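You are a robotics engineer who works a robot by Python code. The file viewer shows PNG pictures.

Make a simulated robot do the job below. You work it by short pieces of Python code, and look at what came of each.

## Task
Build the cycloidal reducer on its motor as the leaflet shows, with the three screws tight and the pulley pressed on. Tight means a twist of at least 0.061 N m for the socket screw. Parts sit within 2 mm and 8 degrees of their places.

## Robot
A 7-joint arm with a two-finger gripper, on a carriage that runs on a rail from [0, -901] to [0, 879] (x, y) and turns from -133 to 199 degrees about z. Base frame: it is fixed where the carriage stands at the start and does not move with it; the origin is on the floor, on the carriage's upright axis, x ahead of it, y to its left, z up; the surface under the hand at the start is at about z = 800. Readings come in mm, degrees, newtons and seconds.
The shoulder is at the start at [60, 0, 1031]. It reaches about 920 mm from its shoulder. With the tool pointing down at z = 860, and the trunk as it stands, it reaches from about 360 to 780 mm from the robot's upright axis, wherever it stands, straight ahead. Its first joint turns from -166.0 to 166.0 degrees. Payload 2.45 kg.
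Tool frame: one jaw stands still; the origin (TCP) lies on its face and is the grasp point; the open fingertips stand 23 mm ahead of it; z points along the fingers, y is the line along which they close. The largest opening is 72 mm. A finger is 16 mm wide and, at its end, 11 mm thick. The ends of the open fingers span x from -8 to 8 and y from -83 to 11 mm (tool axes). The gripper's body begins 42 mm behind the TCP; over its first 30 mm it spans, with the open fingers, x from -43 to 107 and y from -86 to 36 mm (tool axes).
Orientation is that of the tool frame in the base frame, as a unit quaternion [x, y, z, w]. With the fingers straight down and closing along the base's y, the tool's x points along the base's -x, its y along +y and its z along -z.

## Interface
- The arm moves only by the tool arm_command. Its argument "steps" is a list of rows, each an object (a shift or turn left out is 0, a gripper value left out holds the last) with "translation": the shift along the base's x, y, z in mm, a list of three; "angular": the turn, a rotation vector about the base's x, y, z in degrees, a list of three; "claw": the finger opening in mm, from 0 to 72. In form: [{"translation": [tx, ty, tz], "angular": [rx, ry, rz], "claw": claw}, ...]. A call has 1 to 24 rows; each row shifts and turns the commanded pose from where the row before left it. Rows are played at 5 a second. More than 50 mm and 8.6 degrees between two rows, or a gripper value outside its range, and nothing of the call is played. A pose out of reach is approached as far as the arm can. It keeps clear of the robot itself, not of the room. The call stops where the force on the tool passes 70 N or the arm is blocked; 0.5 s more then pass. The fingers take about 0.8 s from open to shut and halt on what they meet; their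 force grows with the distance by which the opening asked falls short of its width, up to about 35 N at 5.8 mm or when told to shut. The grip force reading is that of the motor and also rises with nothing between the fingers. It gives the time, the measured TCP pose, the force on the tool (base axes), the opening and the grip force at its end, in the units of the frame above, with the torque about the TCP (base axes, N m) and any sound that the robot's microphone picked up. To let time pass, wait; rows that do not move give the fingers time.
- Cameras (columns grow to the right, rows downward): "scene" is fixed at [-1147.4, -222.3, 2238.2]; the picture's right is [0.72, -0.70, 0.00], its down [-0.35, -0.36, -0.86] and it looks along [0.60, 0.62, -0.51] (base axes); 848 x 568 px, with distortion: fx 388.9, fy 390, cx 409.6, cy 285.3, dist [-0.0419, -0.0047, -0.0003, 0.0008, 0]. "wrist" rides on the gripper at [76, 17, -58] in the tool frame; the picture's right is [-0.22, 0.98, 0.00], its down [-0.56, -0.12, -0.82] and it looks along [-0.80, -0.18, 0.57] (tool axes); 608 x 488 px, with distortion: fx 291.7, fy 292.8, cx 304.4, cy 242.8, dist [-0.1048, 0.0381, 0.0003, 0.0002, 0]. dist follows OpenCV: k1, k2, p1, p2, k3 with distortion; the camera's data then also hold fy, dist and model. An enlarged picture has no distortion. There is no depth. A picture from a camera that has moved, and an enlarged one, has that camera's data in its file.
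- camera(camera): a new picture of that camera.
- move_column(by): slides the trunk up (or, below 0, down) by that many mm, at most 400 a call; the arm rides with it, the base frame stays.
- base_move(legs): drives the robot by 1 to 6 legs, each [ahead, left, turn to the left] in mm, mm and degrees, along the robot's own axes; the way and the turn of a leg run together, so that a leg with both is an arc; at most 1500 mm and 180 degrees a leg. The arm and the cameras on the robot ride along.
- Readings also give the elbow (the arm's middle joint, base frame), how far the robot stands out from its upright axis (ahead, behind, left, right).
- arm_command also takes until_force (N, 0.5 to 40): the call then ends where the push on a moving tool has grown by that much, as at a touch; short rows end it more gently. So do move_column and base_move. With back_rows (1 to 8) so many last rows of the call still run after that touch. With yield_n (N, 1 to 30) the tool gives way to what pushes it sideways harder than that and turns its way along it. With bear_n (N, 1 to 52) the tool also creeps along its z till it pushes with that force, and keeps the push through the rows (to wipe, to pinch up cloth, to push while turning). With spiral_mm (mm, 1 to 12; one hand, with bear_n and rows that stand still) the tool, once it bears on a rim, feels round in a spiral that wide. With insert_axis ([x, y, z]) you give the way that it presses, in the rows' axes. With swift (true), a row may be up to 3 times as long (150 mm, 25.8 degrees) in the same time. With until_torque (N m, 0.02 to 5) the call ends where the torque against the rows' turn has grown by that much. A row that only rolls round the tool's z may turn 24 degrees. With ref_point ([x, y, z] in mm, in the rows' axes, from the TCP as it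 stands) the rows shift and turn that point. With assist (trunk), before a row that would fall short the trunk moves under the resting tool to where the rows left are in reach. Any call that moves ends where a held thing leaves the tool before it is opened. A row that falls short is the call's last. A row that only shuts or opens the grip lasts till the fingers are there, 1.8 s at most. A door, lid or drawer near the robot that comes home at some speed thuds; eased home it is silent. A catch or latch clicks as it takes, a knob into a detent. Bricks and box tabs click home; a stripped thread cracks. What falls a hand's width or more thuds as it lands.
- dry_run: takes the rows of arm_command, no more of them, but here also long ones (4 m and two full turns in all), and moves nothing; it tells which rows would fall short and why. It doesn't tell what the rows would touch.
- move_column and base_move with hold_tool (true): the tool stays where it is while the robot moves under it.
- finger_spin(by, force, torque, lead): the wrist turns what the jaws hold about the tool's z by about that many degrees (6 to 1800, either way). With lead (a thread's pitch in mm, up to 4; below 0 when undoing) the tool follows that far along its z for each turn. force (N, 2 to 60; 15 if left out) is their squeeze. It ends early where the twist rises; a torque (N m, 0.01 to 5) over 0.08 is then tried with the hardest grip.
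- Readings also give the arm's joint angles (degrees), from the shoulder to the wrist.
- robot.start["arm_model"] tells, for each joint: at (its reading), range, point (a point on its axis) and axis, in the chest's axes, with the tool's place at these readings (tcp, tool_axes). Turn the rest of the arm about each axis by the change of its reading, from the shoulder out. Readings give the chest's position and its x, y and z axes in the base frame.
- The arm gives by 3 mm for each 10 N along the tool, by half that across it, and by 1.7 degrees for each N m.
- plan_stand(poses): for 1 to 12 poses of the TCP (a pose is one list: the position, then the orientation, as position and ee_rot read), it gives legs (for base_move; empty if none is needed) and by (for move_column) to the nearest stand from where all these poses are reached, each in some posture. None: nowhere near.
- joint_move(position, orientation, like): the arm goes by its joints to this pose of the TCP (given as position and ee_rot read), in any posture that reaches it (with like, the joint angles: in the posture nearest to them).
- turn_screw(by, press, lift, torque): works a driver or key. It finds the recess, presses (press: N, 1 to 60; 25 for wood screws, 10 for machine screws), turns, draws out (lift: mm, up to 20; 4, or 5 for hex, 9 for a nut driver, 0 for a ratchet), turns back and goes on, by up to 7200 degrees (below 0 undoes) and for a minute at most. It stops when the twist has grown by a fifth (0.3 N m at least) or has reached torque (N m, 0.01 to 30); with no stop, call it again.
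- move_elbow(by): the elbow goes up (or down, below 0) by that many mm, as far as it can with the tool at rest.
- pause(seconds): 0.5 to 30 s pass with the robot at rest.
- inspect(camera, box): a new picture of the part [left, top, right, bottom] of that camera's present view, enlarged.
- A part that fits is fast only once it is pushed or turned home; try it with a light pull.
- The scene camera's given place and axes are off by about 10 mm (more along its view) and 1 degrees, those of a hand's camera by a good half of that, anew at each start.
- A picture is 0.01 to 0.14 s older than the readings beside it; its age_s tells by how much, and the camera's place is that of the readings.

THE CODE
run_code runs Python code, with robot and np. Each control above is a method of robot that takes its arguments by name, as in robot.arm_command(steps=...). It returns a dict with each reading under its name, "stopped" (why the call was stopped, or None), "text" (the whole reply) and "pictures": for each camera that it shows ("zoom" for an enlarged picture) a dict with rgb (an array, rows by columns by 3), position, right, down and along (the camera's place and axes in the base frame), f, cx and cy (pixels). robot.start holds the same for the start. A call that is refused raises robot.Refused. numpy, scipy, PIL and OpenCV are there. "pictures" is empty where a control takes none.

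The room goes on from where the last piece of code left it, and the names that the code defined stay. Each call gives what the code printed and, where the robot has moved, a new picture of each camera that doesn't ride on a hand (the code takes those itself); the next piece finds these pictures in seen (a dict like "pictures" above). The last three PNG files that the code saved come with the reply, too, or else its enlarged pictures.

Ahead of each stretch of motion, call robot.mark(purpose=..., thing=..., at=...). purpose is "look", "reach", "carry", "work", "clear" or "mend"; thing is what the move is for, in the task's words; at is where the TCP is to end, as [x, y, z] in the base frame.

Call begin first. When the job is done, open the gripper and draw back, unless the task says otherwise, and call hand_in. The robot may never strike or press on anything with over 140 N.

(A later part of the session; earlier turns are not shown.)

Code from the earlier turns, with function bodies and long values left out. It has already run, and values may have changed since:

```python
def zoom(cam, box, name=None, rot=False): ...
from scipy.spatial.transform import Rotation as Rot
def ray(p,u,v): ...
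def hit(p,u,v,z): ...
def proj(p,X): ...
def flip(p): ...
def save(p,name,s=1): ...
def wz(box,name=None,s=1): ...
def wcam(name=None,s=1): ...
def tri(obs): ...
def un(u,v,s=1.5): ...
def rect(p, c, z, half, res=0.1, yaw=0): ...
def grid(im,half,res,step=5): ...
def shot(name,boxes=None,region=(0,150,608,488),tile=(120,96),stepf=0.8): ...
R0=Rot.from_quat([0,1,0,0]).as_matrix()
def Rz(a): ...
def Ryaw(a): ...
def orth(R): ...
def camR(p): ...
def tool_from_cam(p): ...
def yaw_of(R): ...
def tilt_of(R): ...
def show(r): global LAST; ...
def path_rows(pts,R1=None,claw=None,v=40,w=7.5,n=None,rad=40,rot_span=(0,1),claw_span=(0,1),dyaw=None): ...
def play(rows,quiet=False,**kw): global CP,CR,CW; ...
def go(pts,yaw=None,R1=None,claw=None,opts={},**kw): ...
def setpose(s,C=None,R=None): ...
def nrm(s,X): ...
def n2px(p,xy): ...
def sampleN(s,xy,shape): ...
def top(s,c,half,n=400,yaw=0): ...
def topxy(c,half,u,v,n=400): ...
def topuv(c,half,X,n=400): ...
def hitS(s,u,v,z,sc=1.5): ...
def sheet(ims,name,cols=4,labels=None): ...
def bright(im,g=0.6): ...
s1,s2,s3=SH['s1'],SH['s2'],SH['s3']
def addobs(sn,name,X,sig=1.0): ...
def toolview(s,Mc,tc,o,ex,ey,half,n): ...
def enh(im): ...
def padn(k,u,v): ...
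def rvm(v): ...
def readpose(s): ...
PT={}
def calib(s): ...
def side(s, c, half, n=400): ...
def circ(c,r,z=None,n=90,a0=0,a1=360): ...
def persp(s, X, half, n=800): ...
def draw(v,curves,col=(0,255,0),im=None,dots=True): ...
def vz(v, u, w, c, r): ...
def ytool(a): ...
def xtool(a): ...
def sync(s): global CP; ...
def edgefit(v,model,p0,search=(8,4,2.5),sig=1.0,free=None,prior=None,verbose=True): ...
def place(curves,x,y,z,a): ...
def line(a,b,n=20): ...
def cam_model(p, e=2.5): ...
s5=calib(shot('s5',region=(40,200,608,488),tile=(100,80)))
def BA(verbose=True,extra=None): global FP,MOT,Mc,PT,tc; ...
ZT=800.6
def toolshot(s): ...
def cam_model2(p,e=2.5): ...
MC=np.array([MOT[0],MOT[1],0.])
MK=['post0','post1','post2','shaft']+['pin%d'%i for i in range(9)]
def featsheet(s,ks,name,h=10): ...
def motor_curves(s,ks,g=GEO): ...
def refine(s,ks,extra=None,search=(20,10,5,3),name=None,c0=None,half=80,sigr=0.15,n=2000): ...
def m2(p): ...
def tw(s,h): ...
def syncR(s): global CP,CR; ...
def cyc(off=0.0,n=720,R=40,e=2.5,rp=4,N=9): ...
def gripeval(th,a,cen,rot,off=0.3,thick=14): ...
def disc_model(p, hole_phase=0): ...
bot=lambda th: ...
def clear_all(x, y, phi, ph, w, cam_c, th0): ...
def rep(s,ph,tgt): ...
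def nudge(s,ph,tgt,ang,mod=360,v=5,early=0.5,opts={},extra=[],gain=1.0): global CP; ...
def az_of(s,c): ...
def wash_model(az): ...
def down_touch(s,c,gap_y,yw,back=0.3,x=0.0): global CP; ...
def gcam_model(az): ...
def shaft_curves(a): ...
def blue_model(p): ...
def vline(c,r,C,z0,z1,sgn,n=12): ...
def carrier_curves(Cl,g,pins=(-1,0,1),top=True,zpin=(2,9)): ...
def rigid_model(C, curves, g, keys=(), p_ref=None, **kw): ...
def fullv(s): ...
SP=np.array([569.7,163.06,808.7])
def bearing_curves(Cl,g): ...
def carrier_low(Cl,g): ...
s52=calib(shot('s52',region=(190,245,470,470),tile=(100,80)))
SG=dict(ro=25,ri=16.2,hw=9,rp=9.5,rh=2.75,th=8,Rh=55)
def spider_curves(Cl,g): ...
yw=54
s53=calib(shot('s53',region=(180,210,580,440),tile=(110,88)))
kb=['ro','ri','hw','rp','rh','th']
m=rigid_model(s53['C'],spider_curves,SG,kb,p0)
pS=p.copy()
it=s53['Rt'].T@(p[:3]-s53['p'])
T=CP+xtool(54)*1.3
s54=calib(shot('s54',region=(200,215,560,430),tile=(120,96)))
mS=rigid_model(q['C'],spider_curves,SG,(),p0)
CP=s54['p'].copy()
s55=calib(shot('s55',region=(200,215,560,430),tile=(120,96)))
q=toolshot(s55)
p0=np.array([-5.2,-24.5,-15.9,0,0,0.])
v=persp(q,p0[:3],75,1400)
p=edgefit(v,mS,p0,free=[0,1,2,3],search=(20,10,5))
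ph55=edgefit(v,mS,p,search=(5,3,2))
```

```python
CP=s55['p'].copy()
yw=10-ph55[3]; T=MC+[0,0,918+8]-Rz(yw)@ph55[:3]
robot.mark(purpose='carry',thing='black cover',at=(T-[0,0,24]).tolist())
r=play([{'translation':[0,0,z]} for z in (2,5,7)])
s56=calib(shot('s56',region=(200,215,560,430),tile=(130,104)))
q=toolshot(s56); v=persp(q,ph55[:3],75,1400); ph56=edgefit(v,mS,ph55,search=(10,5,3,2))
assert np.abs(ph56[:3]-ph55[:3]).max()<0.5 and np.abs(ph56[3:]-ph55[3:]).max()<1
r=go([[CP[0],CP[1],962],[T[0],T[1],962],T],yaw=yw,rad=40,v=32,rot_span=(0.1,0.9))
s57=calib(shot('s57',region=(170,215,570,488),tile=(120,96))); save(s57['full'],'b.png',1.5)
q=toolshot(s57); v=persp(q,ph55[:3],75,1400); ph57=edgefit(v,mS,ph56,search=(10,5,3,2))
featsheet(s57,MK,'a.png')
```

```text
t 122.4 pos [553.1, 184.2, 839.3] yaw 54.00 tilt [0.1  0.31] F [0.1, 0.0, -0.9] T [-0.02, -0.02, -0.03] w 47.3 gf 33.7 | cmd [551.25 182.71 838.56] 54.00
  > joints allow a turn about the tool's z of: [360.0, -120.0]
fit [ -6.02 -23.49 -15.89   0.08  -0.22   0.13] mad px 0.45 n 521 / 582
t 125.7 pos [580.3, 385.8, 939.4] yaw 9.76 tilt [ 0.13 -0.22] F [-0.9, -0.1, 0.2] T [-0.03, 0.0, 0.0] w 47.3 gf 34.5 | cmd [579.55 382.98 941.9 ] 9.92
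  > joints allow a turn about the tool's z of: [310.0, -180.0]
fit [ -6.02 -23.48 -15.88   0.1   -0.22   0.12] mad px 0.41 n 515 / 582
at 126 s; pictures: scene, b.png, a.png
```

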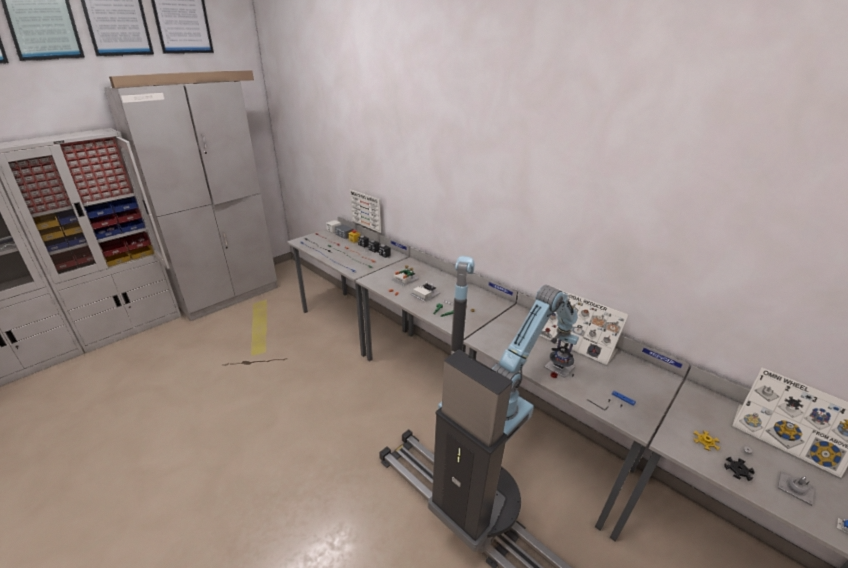

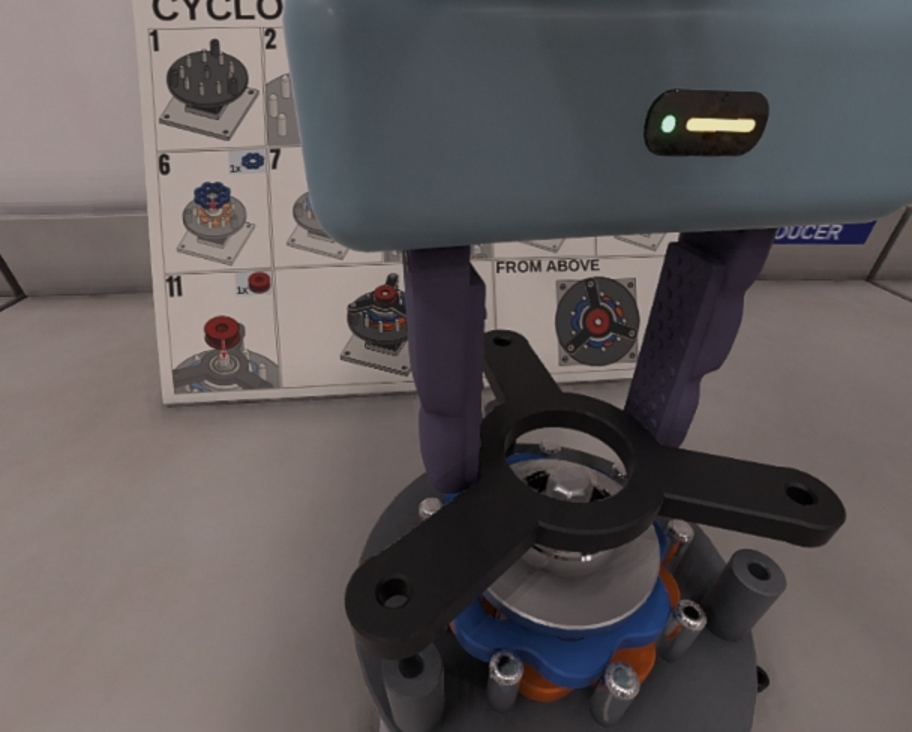

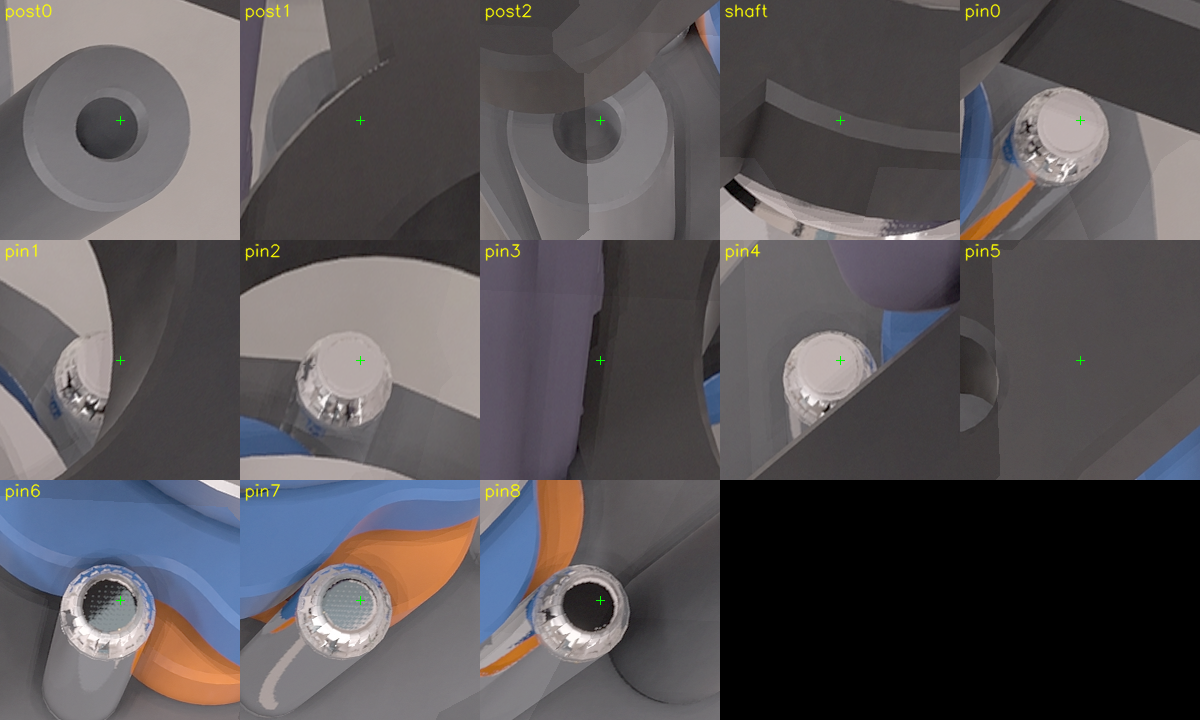

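```python
KS=['post0','pin0','pin2','pin6','pin7','pin8']
v=refine(s57,KS)
r=nudge(s57,ph57,MC+[0,0,903+8],10,120,v=4,early=.35,gain=0.7,opts=dict(until_force=4))
s58=calib(shot('s58',region=(230,320,540,480),tile=(110,88))); KS=['post0','pin6','pin7','pin8']; v=refine(s58,KS,name='a.png'); d,a=rep(s58,ph57,MC)
```

```text
fit [-0.5   0.84  0.04 -0.18 -0.02 -0.  ] mad px 0.30 n 431 / 500
tool [581.18 384.49 939.73] yaw 9.76 tilt [0.11 0.01] vs reading [ 0.51 -1.    0.04]
off [ 1.59  1.51 12.84] angle 9.85 part tilt [-0.03  0.23]
t 127.3 pos [579.3, 383.0, 928.0] yaw 10.21 tilt [0.11 0.01] F [-0.3, -0.2, -0.2] T [0.0, 0.01, 0.0] w 47.3 gf 34.0 | cmd [580.   383.43 926.89] 10.06
  > joints allow a turn about the tool's z of: [310.0, -180.0]
fit [-0.26 -0.04  0.08 -0.09 -0.08 -0.03] mad px 0.28 n 281 / 360
tool [579.07 382.19 928.56] yaw 10.23 tilt [-0.03  0.01] vs reading [ 0.31 -0.03 -0.04]
off [ -0.36  -0.8  912.67] angle 10.33 part tilt [0.11 0.22]
at 127 s; pictures: scene, a.png
```

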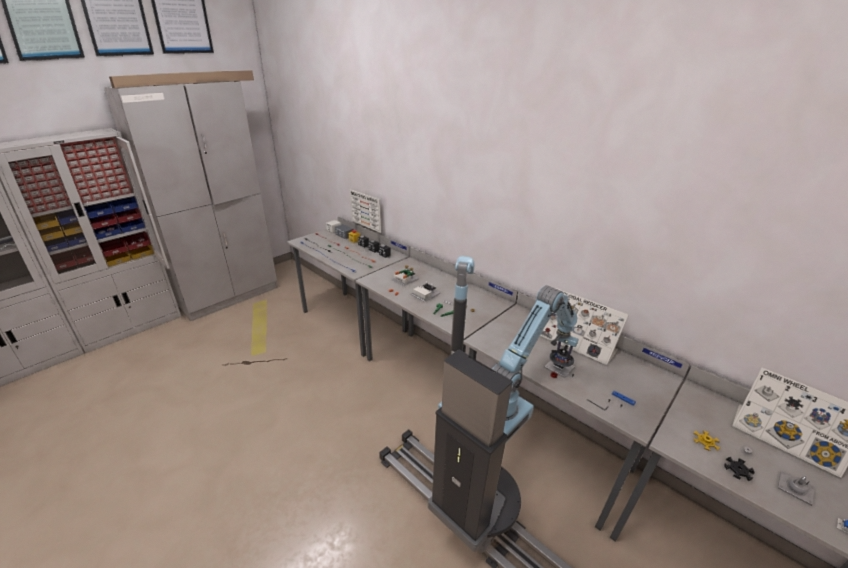

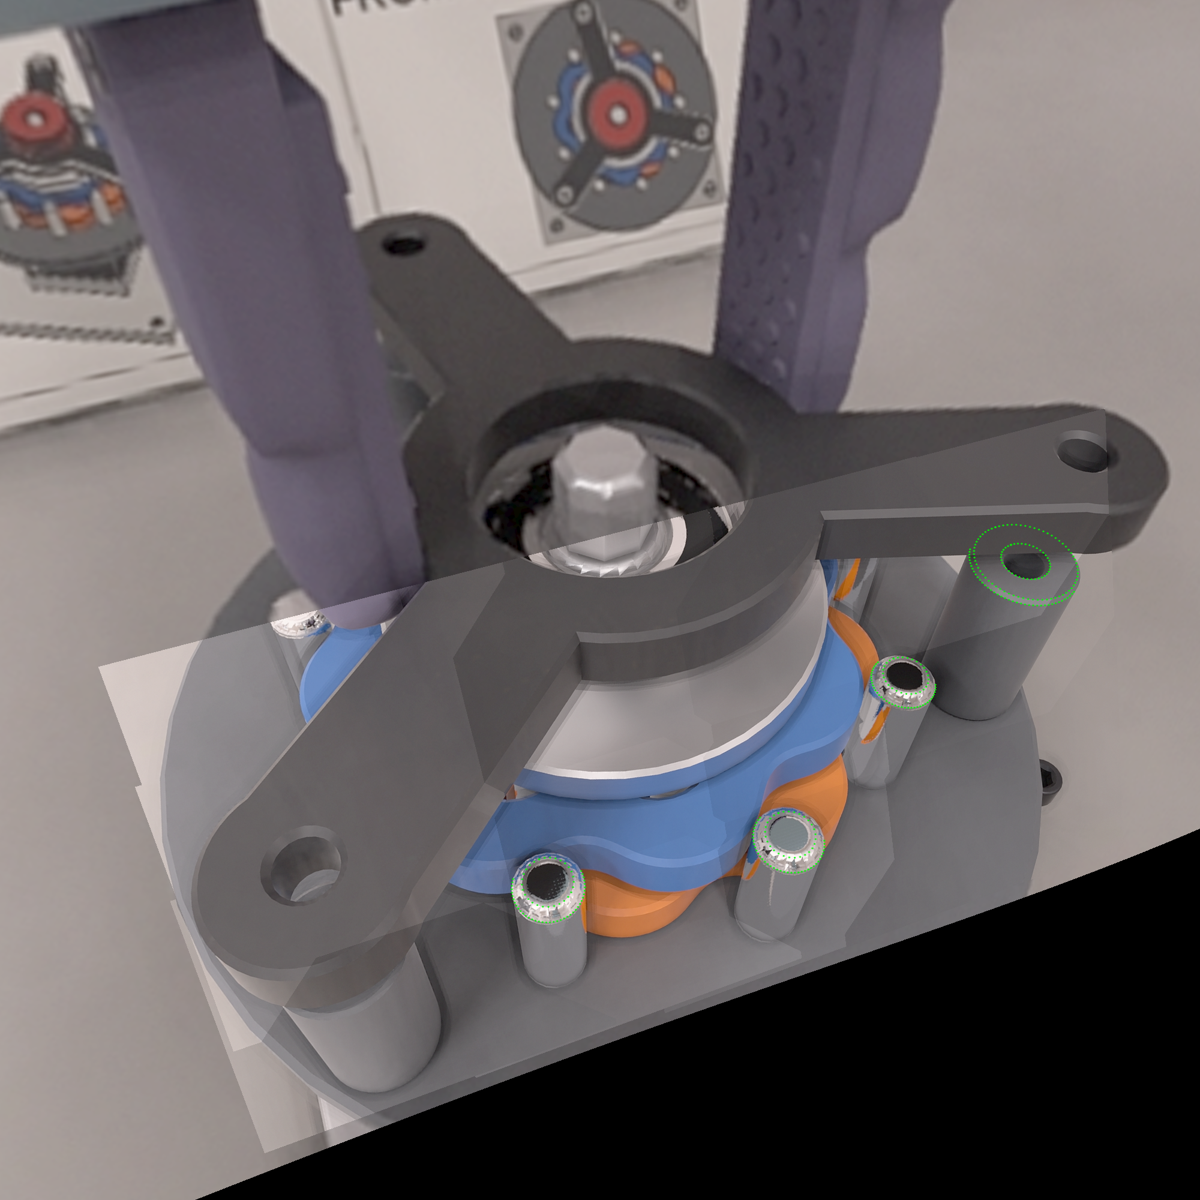

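```python
CP=s58['p'].copy()
rows=[{'translation':[0.35,0.6,-1.0],'angular':[0,0,-0.2]}]+[{'translation':[0,0,-1.3]}]*6+[{'translation':[0,0,-0.8]}]*7
r=play(rows,until_force=8)
s59=calib(shot('s59',region=(200,215,560,460),tile=(110,88))); KS=['pin6','pin7','pin8']; v=refine(s59,KS,name='a.png')
q=toolshot(s59); v=persp(q,ph55[:3],75,1400); ph59=edgefit(v,mS,ph57,search=(10,5,3,2)); d,a=rep(s59,ph59,MC)
```

```text
t 130.3 pos [580.4, 383.2, 916.4] yaw 9.76 tilt [0.22 0.13] F [-0.4, 0.1, 7.2] T [0.12, 0.07, 0.01] w 47.3 gf 33.4 | cmd [579.42 382.79 914.16] 9.86
  > joints allow a turn about the tool's z of: [310.0, -180.0]
fit [ 0.33  0.39 -1.31 -0.02 -0.07  0.07] mad px 0.35 n 180 / 210
tool [579.56 382.47 918.09] yaw 9.68 tilt [0.1  0.15] vs reading [-0.26 -0.4   1.32]
fit [ -6.01 -23.48 -15.87   0.1   -0.19   0.1 ] mad px 0.34 n 464 / 582
off [ -0.06  -0.46 902.15] angle 9.78 part tilt [-0.04  0.05]
at 130 s; pictures: scene, a.png
```

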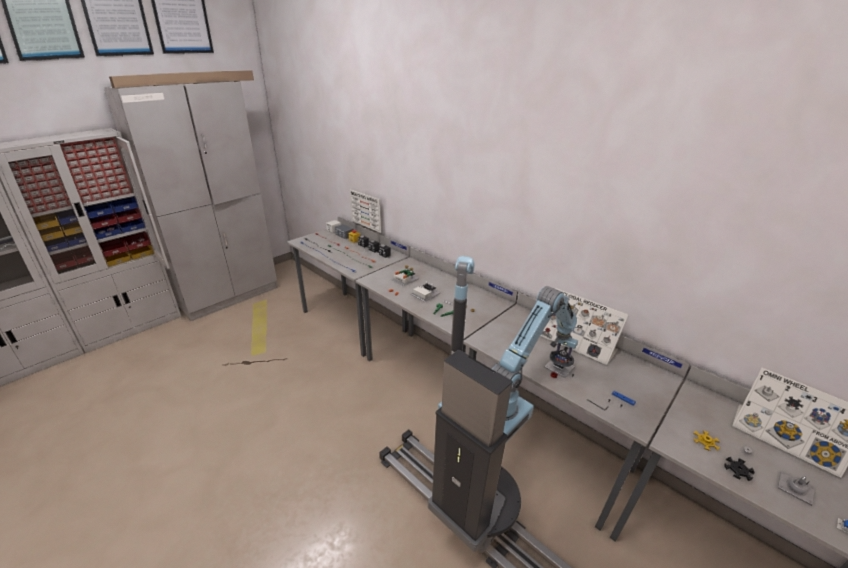

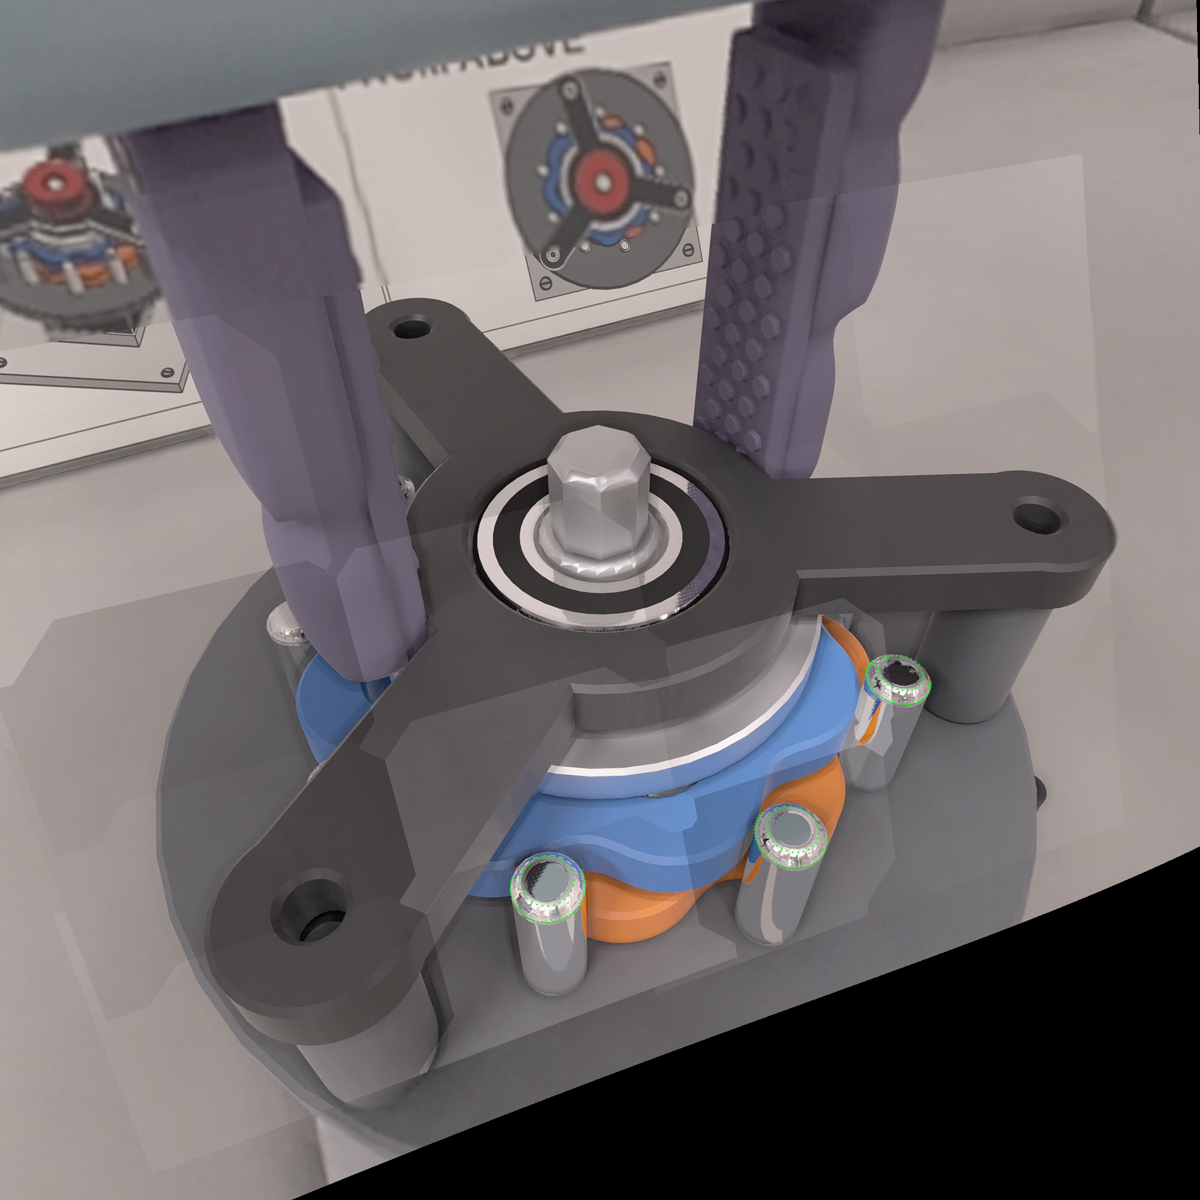

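```python
CP=s59['p']+[0,0,-3.9]; CR=Ryaw(9.86)
robot.mark(purpose='clear',thing='black cover',at=[579,385,950])
r=play([{'translation':(ytool(10)*0.7+[0,0,2.0]).tolist()},{'translation':(ytool(10)*0.7+[0,0,1.3]).tolist()},{'claw':56},{'translation':(ytool(10)*1.0-xtool(10)*0.4+[0,0,1.5]).tolist()}]+[{'translation':[0,0,z]} for z in (6,10,12)])
s60=calib(shot('s60',region=(230,250,560,488),tile=(110,88))); KS=['pin4','pin6','pin7','pin8','pin0','pin1']; v=refine(s60,KS)
p0=np.r_[MC[:2],902.1,10,0,0]; v=persp(s60,p0[:3],75,1400); m=rigid_model(s60['C'],spider_curves,SG,(),p0)
pSs=edgefit(v,m,p0,search=(10,5,3,2)); print(pSs[:3]-MC); save(draw(v,m(pSs),im=bright(v['rgb'],.5)),'a.png',.85)
for k in range(3):
    h=pSs[:3]+Rz(pSs[3]+120*(k-1))@[55,0,0]; print(k,h-PT['post%d'%k])
SA=PT['scr'].copy(); print(SA)
ims=[bright(persp(s,SA-[0,0,8],13,600)['rgb'],.4) for s in (s53,s5,s2,s54)]
sheet(ims,'b.png',2)
```

```text
t 132.6 pos [579.9, 386.5, 946.6] yaw 9.64 tilt [0.22 0.13] F [-0.3, -0.9, -0.3] T [0.01, -0.06, -0.01] w 56.5 gf 0.1 | cmd [579.53 384.9  946.99] 9.86
  > joints allow a turn about the tool's z of: [310.0, -180.0]
fit [ 0.13  0.18 -1.01  0.06 -0.04 -0.01] mad px 0.34 n 283 / 420
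tool [578.53 386.02 947.71] yaw 9.65 tilt [0.13 0.02] vs reading [-0.08 -0.11  0.98]
fit [577.34 358.24 902.19  10.03   0.05  -0.02] mad px 0.25 n 528 / 582
[ -0.33  -0.57 902.19]
0 [-0.31 -0.59  8.14]
1 [-0.34 -0.54  8.14]
2 [-0.36 -0.59  8.14]
[558.19 273.74 817.54]
at 133 s; pictures: scene, a.png, b.png
```

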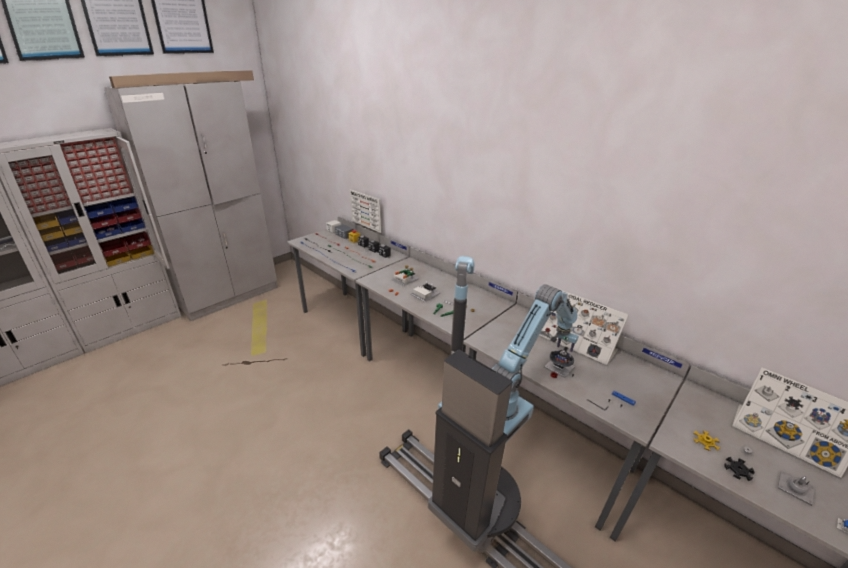

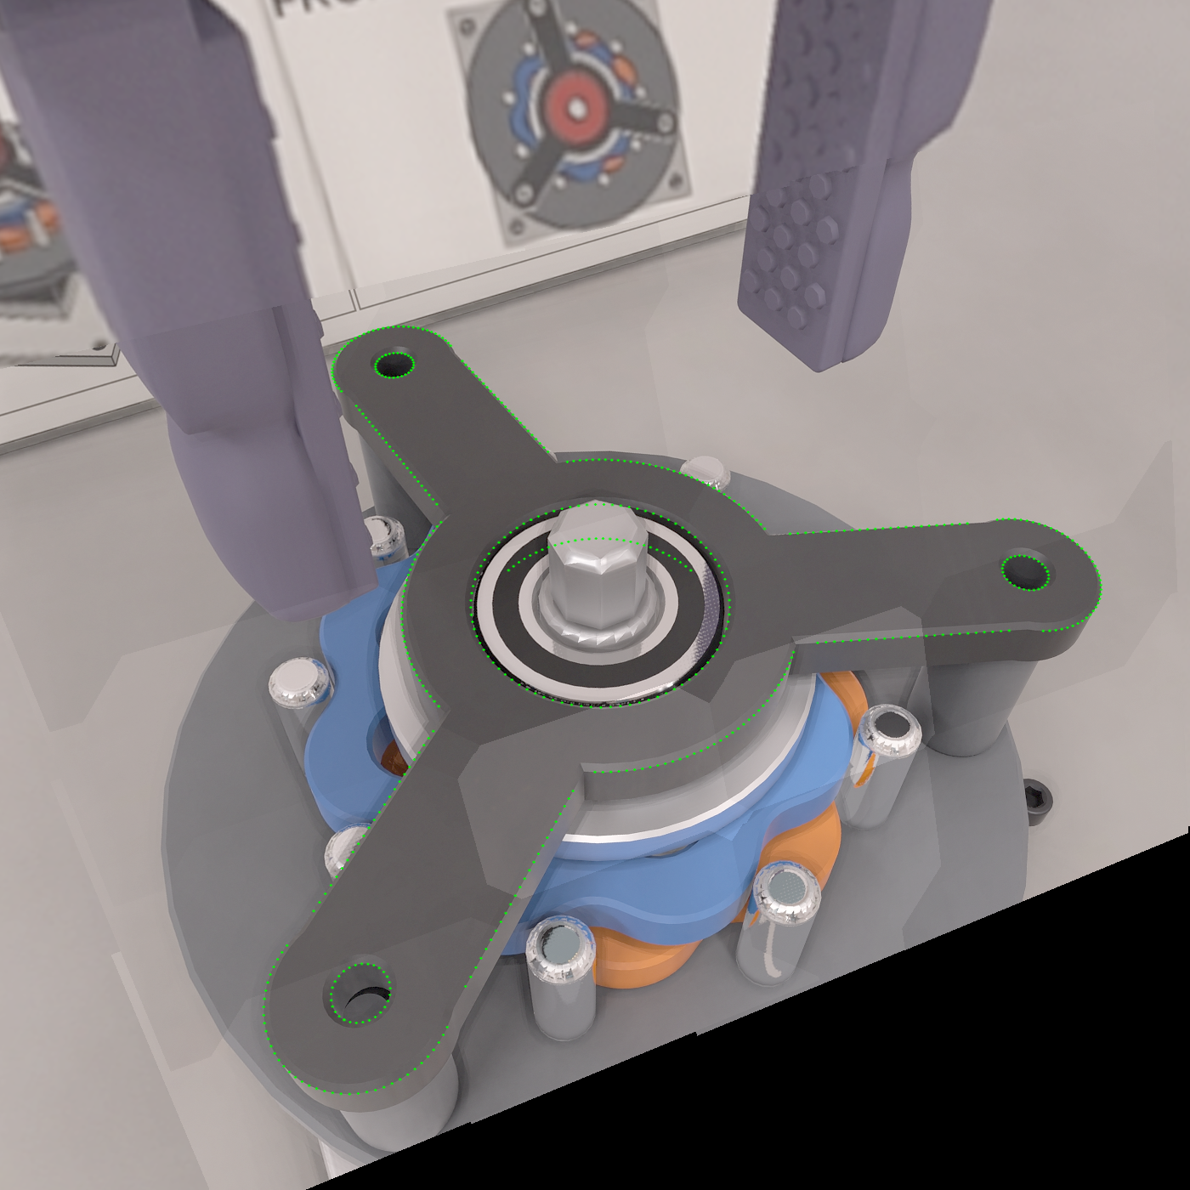

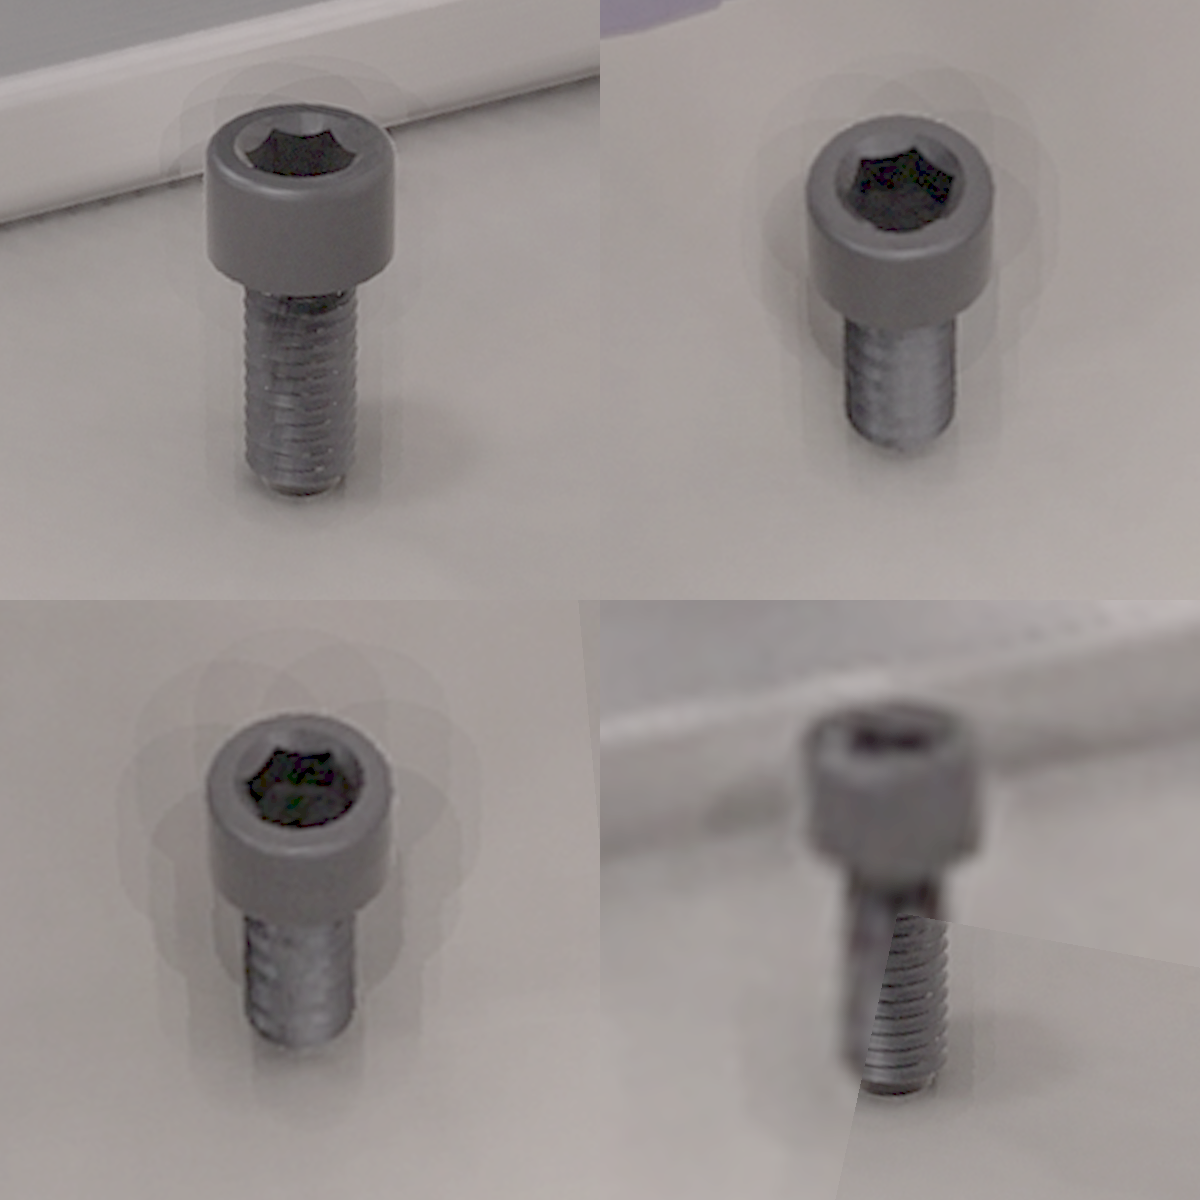

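```python
def Rtilt(yw,al): return Rz(yw)@Rot.from_euler('y',-al,degrees=True).as_matrix()@R0
RA=Rtilt(85,25)
def tcp_for(R,head_top,gap,s=4.3):
    # TCP so that the point s below the head's top, on its axis, lies at the fingertips' middle, gap off the fixed pad
    return np.array(head_top)-[0,0,s]-R@np.array([0,-(4.2+gap),23])
SA=np.array([558.19,273.74,817.6])
T=tcp_for(RA,SA,4.0)+[0,0,17]; print(T)
CP=s60['p'].copy(); CR=Ryaw(9.8)
rows=path_rows([[CP[0]-5,CP[1]-25,965],[T[0],T[1]-6,955],[T[0],T[1],900],T],RA,claw=17,v=30,rad=40,rot_span=(0.02,.62))
print(len(rows)); d=robot.dry_run(steps=rows[:24]); print(d['text'])
# clearance of the body's box to the motor (cylinder r 66, up to z 903; stub to 915)
def box_pts():
    g=np.array(np.meshgrid(np.linspace(-43,107,16),np.linspace(-86,36,14),[-42,-57,-72])).reshape(3,-1).T
    f=np.array(np.meshgrid([-8,8],np.linspace(-30,12,6),np.linspace(-42,23,14))).reshape(3,-1).T
    return np.r_[g,f]
BX=box_pts()
def clearance(rows,p,R):
    out=[]
    for row in rows:
        p=p+np.array(row.get('translation',[0,0,0])); R=rvm(row.get('angular',[0,0,0]))@R; X=p+BX@R.T
        rr=np.linalg.norm(X[:,:2]-MC[:2],axis=1)
        c1=np.hypot(np.maximum(0,rr-65.5),np.maximum(0,X[:,2]-911)); c2=np.hypot(np.maximum(0,rr-18),np.maximum(0,X[:,2]-920))
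        out.append(round(float(min(c1.min(),c2.min())),1))
    return out
print(clearance(rows+[{'translation':[0,0,-17]}],CP,CR))
```

```text
[549.17 264.77 851.15]
20
every row is in reach
[6.1, 9.6, 13.8, 16.4, 18.8, 20.9, 23.3, 22.7, 23.2, 24.9, 22.7, 19.0, 16.5, 15.4, 14.6, 14.1, 13.8, 11.5, 9.5, 9.5, 9.5]
at 133 s; pictures: scene
```

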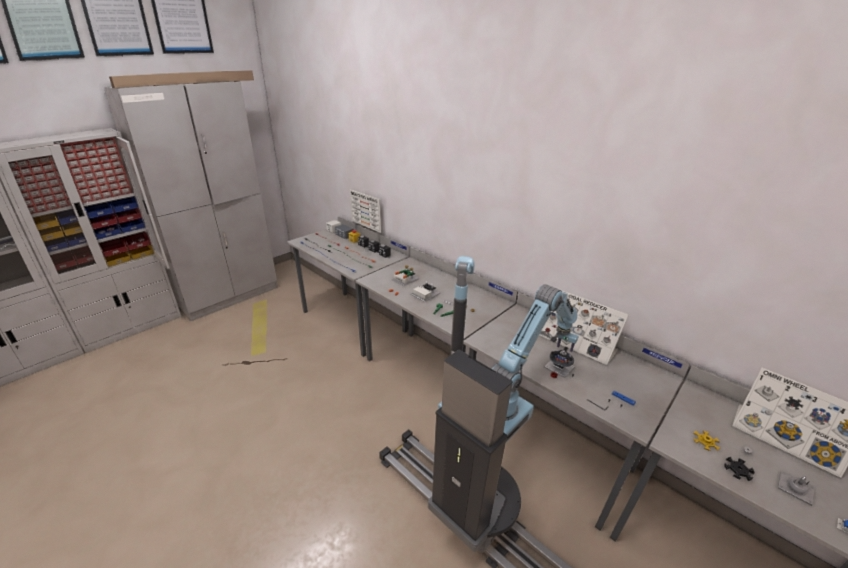

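```python
rows=path_rows([[CP[0]-5,CP[1]-25,965],[T[0],T[1]-6,955],[T[0],T[1],900],T],RA,claw=17,v=30,rad=40,rot_span=(0.02,.62),claw_span=(0.15,1))
robot.mark(purpose='reach',thing='first socket screw',at=(T-[0,0,17]).tolist())
r=play(rows)
s61=calib(shot('s61',region=(270,270,400,400),tile=(90,72))); save(s61['full'],'b.png',1.2)
RG=dict(rh=4.15,hh=5,rs=2.45,L=12)
def screw_curves(Cl,g,shank=True,zs=(-7.5,-15.5)):
    # origin: centre of the head's top
    az=np.degrees(np.arctan2(Cl[1],Cl[0]))
    cs=[circ([0,0,-.25],g['rh']-.1,n=30,a0=az+110,a1=az+250),circ([0,0,-g['hh']+.15],g['rh']-.05,n=30,a0=az-75,a1=az+75),vline([0,0],g['rh'],Cl,-.8,-4.5,1),vline([0,0],g['rh'],Cl,-.8,-4.5,-1)]
    if shank: cs+=[vline([0,0],g['rs'],Cl,*zs,1,24),vline([0,0],g['rs'],Cl,*zs,-1,24),circ([0,0,-g['hh']-g['L']],g['rs']-.55,n=12,a0=az-50,a1=az+50)]
    return cs
v=persp(s61,SA-[0,0,8],16,800); p0=np.r_[SA,0,0,0]; m=rigid_model(s61['C'],screw_curves,RG,(),p0)
save(draw(v,m(p0),im=bright(v['rgb'],.45)),'a.png')
```

```text
t 137.1 pos [550.5, 263.6, 851.2] yaw 84.98 tilt [ 1.95 24.36] F [0.5, 0.3, -0.4] T [-0.05, -0.04, 0.05] w 17.2 gf 0.0 | cmd [549.17 264.77 851.14] 85.00
  > joints allow a turn about the tool's z of: [360.0, -80.0]
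at 137 s; pictures: scene, b.png, a.png
```

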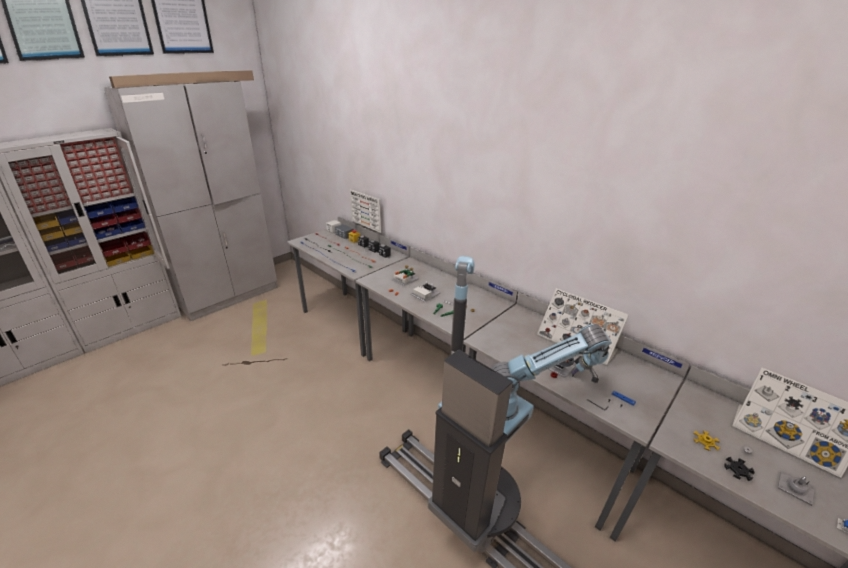

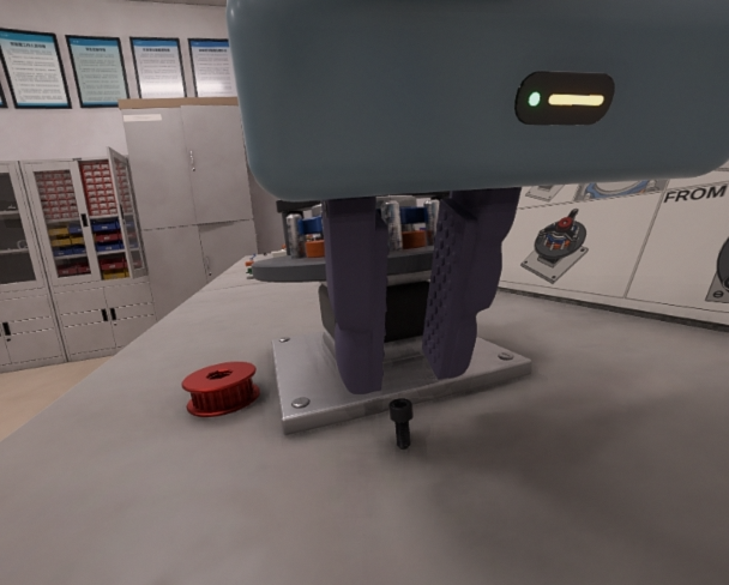

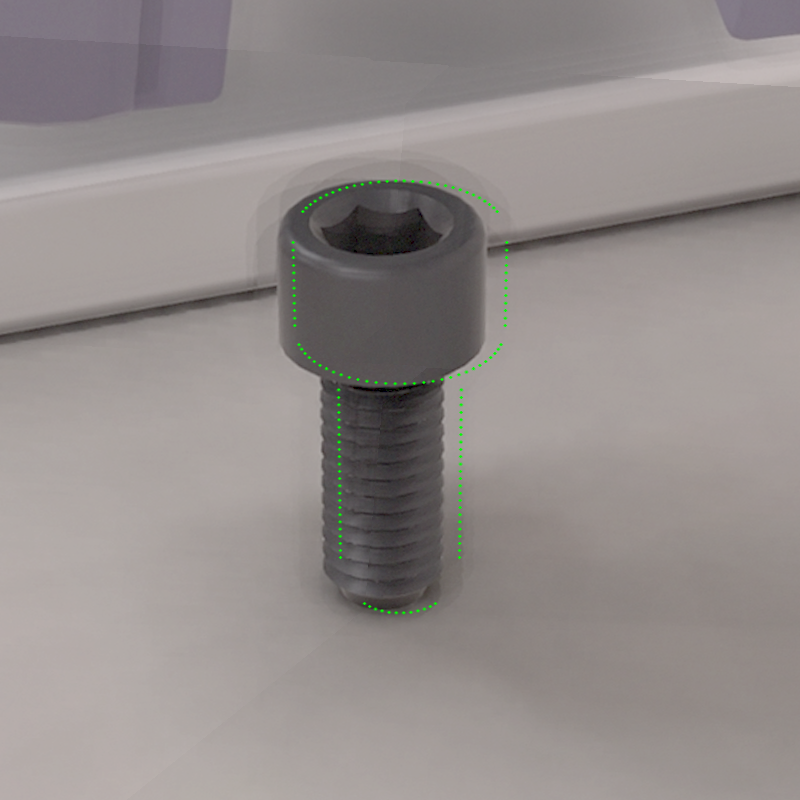

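```python
kb=['rh','rs']; p0=np.r_[SA,0,0,0,4.05,2.42]; m=rigid_model(s61['C'],screw_curves,RG,kb,p0)
p=edgefit(v,m,p0,free=[0,1],search=(25,12,6)); p=edgefit(v,m,p,free=[0,1,6,7],search=(5,3,2)); RG.update(rh=p[6],rs=p[7]); pA=p[:6].copy()
save(draw(v,m(p),im=bright(v['rgb'],.45)),'a.png',.6)
def tcp_for(R,head_top,gap,s=4.3): return np.array(head_top)-[0,0,s]-R@np.array([0,-(RG['rh']+gap),23])
CP=s61['p'].copy(); T=tcp_for(s61['Rt'],pA[:3],3.0,4.0); print(T-CP)
r=go([[T[0],T[1],CP[2]-7],T],v=6,rad=3)
s62=calib(shot('s62',region=(285,255,385,365),tile=(80,64)))
v=persp(s62,SA-[0,0,8],16,800); m=rigid_model(s62['C'],screw_curves,RG,(),pA)
p=edgefit(v,m,pA,free=[0,1],search=(35,20,10,5)); p2=edgefit(v,m,p,free=[0,1,2],search=(5,3,2))
save(draw(v,m(p2),im=bright(v['rgb'],.45)),'b.png')
for pp in (p,p2): print('move for 0.6 gap',s62['Rt'].T@(tcp_for(s62['Rt'],pp[:3],0.6)-s62['p']),tcp_for(s62['Rt'],pp[:3],0.6)-s62['p'])
```

```text
fit [557.4  273.68 817.6    0.     0.     0.     4.05   2.42] mad px 0.75 n 134 / 144
fit [557.42 273.71 817.6    0.     0.     0.     4.07   2.44] mad px 0.59 n 112 / 144
[ -0.21   0.27 -16.61]
t 138.6 pos [549.2, 266.1, 832.4] yaw 84.98 tilt [ 1.95 24.36] F [-0.3, -0.5, 0.2] T [0.0, 0.03, 0.02] w 17.2 gf 0.1 | cmd [549.58 264.58 834.44] 85.00
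  > joints allow a turn about the tool's z of: [360.0, -80.0]
fit [556.42 274.04 817.6    0.     0.     0.  ] mad px 1.23 n 127 / 144
fit [557.   275.56 816.89   0.     0.     0.  ] mad px 0.54 n 114 / 144
move for 0.6 gap [ 1.39 -2.79 -2.01] [ 2.59 -2.35  1.21]
move for 0.6 gap [ 0.29 -3.23 -0.7 ] [ 3.17 -0.84  0.5 ]
at 139 s; pictures: scene, a.png, b.png
```

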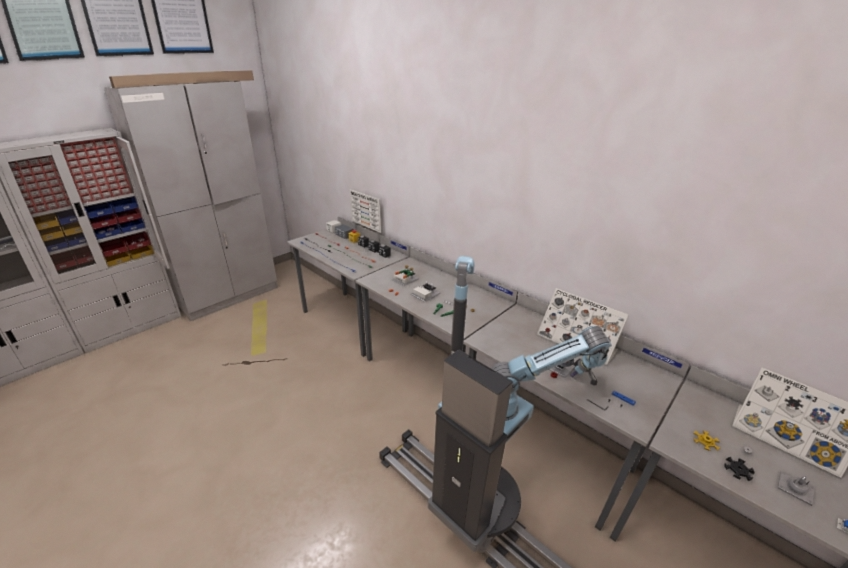

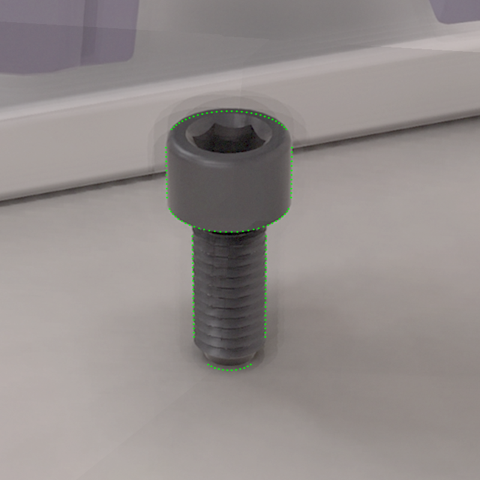

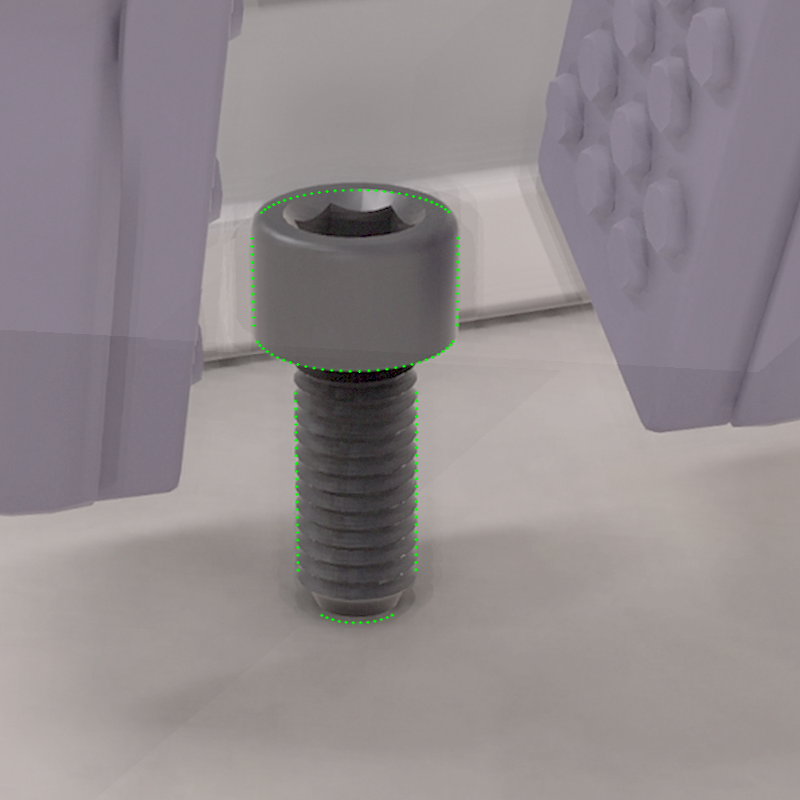

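```python
CP=s62['p'].copy()
d=np.array([2.6,-0.7,0.5])
r=play([{'translation':(d/2).tolist()}]*2)
s63=calib(shot('s63',region=(285,255,385,365),tile=(80,64)))
RG.update(hh=5.2,L=11.8)
v=persp(s63,SA-[0,0,8],16,800); m=rigid_model(s63['C'],screw_curves,RG,(),pA)
p=edgefit(v,m,p2+[0,0,.25,0,0,0],free=[0,1],search=(35,20,10,5)); p3=edgefit(v,m,p,free=[0,1,2],search=(5,3,2))
save(draw(v,m(p3),im=bright(v['rgb'],.45)),'b.png')
print('move for 0 gap',s63['Rt'].T@(tcp_for(s63['Rt'],p3[:3],0)-s63['p']),tcp_for(s63['Rt'],p3[:3],0)-s63['p'])
```

```text
t 139.3 pos [554.4, 265.0, 834.1] yaw 85.00 tilt [ 1.87 24.3 ] F [0.3, 0.1, -0.1] T [0.0, 0.06, 0.0] w 17.2 gf 0.0 | cmd [550.99 266.36 833.42] 85.00
  > joints allow a turn about the tool's z of: [360.0, -80.0]
fit [558.76 274.09 817.14   0.     0.     0.  ] mad px 0.88 n 122 / 144
fit [558.56 273.53 817.4    0.     0.     0.  ] mad px 0.83 n 108 / 144
move for 0 gap [ 0.2  -0.44 -0.36] [ 0.41 -0.38  0.24]
at 139 s; pictures: scene, b.png
```

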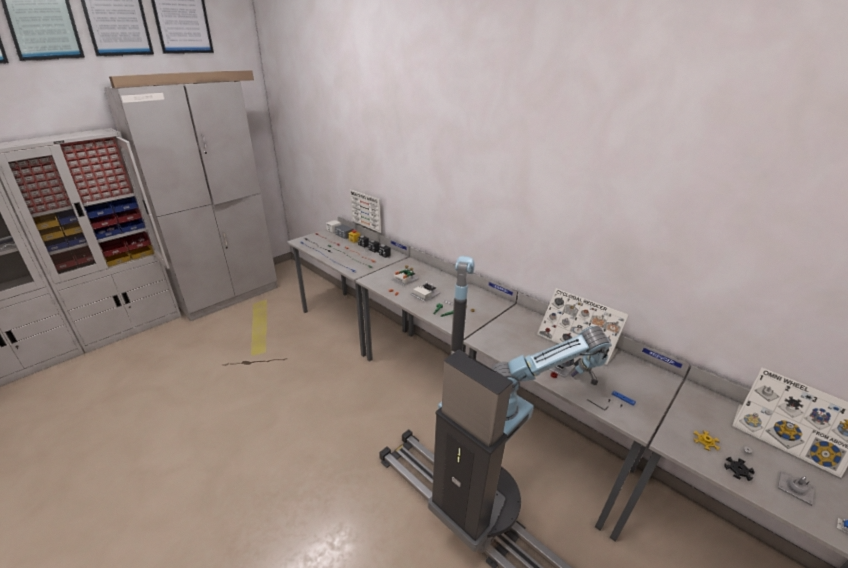

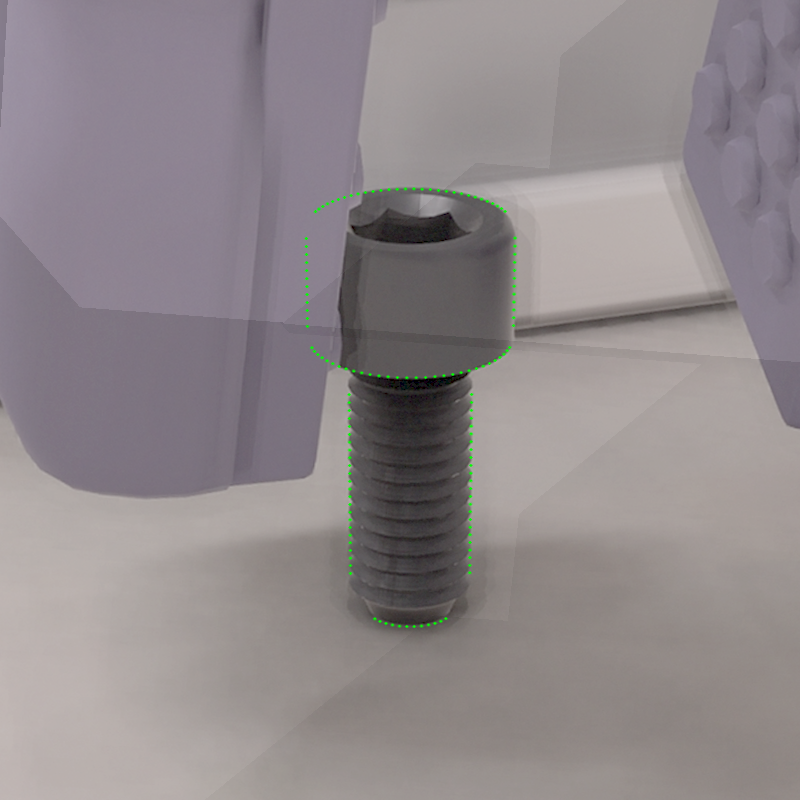

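```python
r=play([{'claw':0}])
s64=calib(shot('s64',region=(285,255,385,365),tile=(80,64)))
def partshot(s,R):
    q=dict(s); q['C']=R@tc; q['R']=R@Mc; return q
def inhand(s,R,p0,name=None,free=[0,1,2,4,5],search=(12,6,3,2)):
    q=partshot(s,R); v=persp(q,np.array(p0[:3])-[0,0,8],16,800); m=rigid_model(q['C'],screw_curves,RG,(),p0)
    w=s['read']['width']
    prior=lambda p:np.r_[((R.T@(p[:3]+rvm([p[4],p[5],0])@[0,0,-2.5]))[1]+w/2)*25,(p[4:6]-np.array(p0[4:6]))*1.0]
    p=edgefit(v,m,p0,free=[0,1,2],search=(25,12,6),prior=prior,verbose=False); p=edgefit(v,m,p,free=free,search=search,prior=prior)
    if name: save(draw(v,m(p),im=bright(v['rgb'],.45)),name,.7)
    return p
RS=s63['Rt'].copy()
p0=np.r_[p3[:3]-s63['p']+ytool(85)*1.0,0,0,0]
hA=inhand(s64,RS,p0,'b.png'); print('tool coords',RS.T@hA[:3])
assert 5.5<r['width']<8.6
H0=pSs[:3]+Rz(-110)@[55,0,0]; H0=(H0+np.r_[PT['post0'][:2],902.1])/2
CP=s63['p'].copy(); T=H0+[0,0,6+17]-hA[:3]; print(T)
robot.mark(purpose='carry',thing='first socket screw',at=(T-[0,0,14]).tolist())
r=go([[CP[0],CP[1]-2,T[2]+10],[T[0],T[1],T[2]+10],T],v=24,rad=18)
s65=calib(shot('s65',region=(170,225,500,440),tile=(100,80))); save(s65['full'],'a.png',1.5)
hA2=inhand(s65,RS,hA,'c.png')
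```

```text
t 140.1 pos [554.3, 265.1, 834.1] yaw 85.00 tilt [ 1.87 24.3 ] F [0.0, -0.1, 0.0] T [-0.03, 0.0, 0.0] w 7.8 gf 34.4 | cmd [550.99 266.36 833.42] 85.00
  > mean force: [0.03, -0.16, -0.03]
  > joints allow a turn about the tool's z of: [360.0, -80.0]
fit [  3.49   7.92 -15.61   0.    -0.96  -1.71] mad px 0.49 n 100 / 144
tool coords [-0.8  -2.85 17.6 ]
[555.2  298.93 940.76]
t 142.2 pos [554.4, 299.9, 940.6] yaw 85.00 tilt [ 1.87 24.3 ] F [-0.1, 0.8, -0.4] T [-0.01, -0.01, 0.0] w 7.8 gf 35.4 | cmd [555.2  298.94 940.76] 85.00
  > joints allow a turn about the tool's z of: [360.0, -90.0]
fit [  4.68  11.42 -17.25   0.    -1.19  -1.32] mad px 0.58 n 94 / 144
at 142 s; pictures: scene, b.png, a.png, c.png
```

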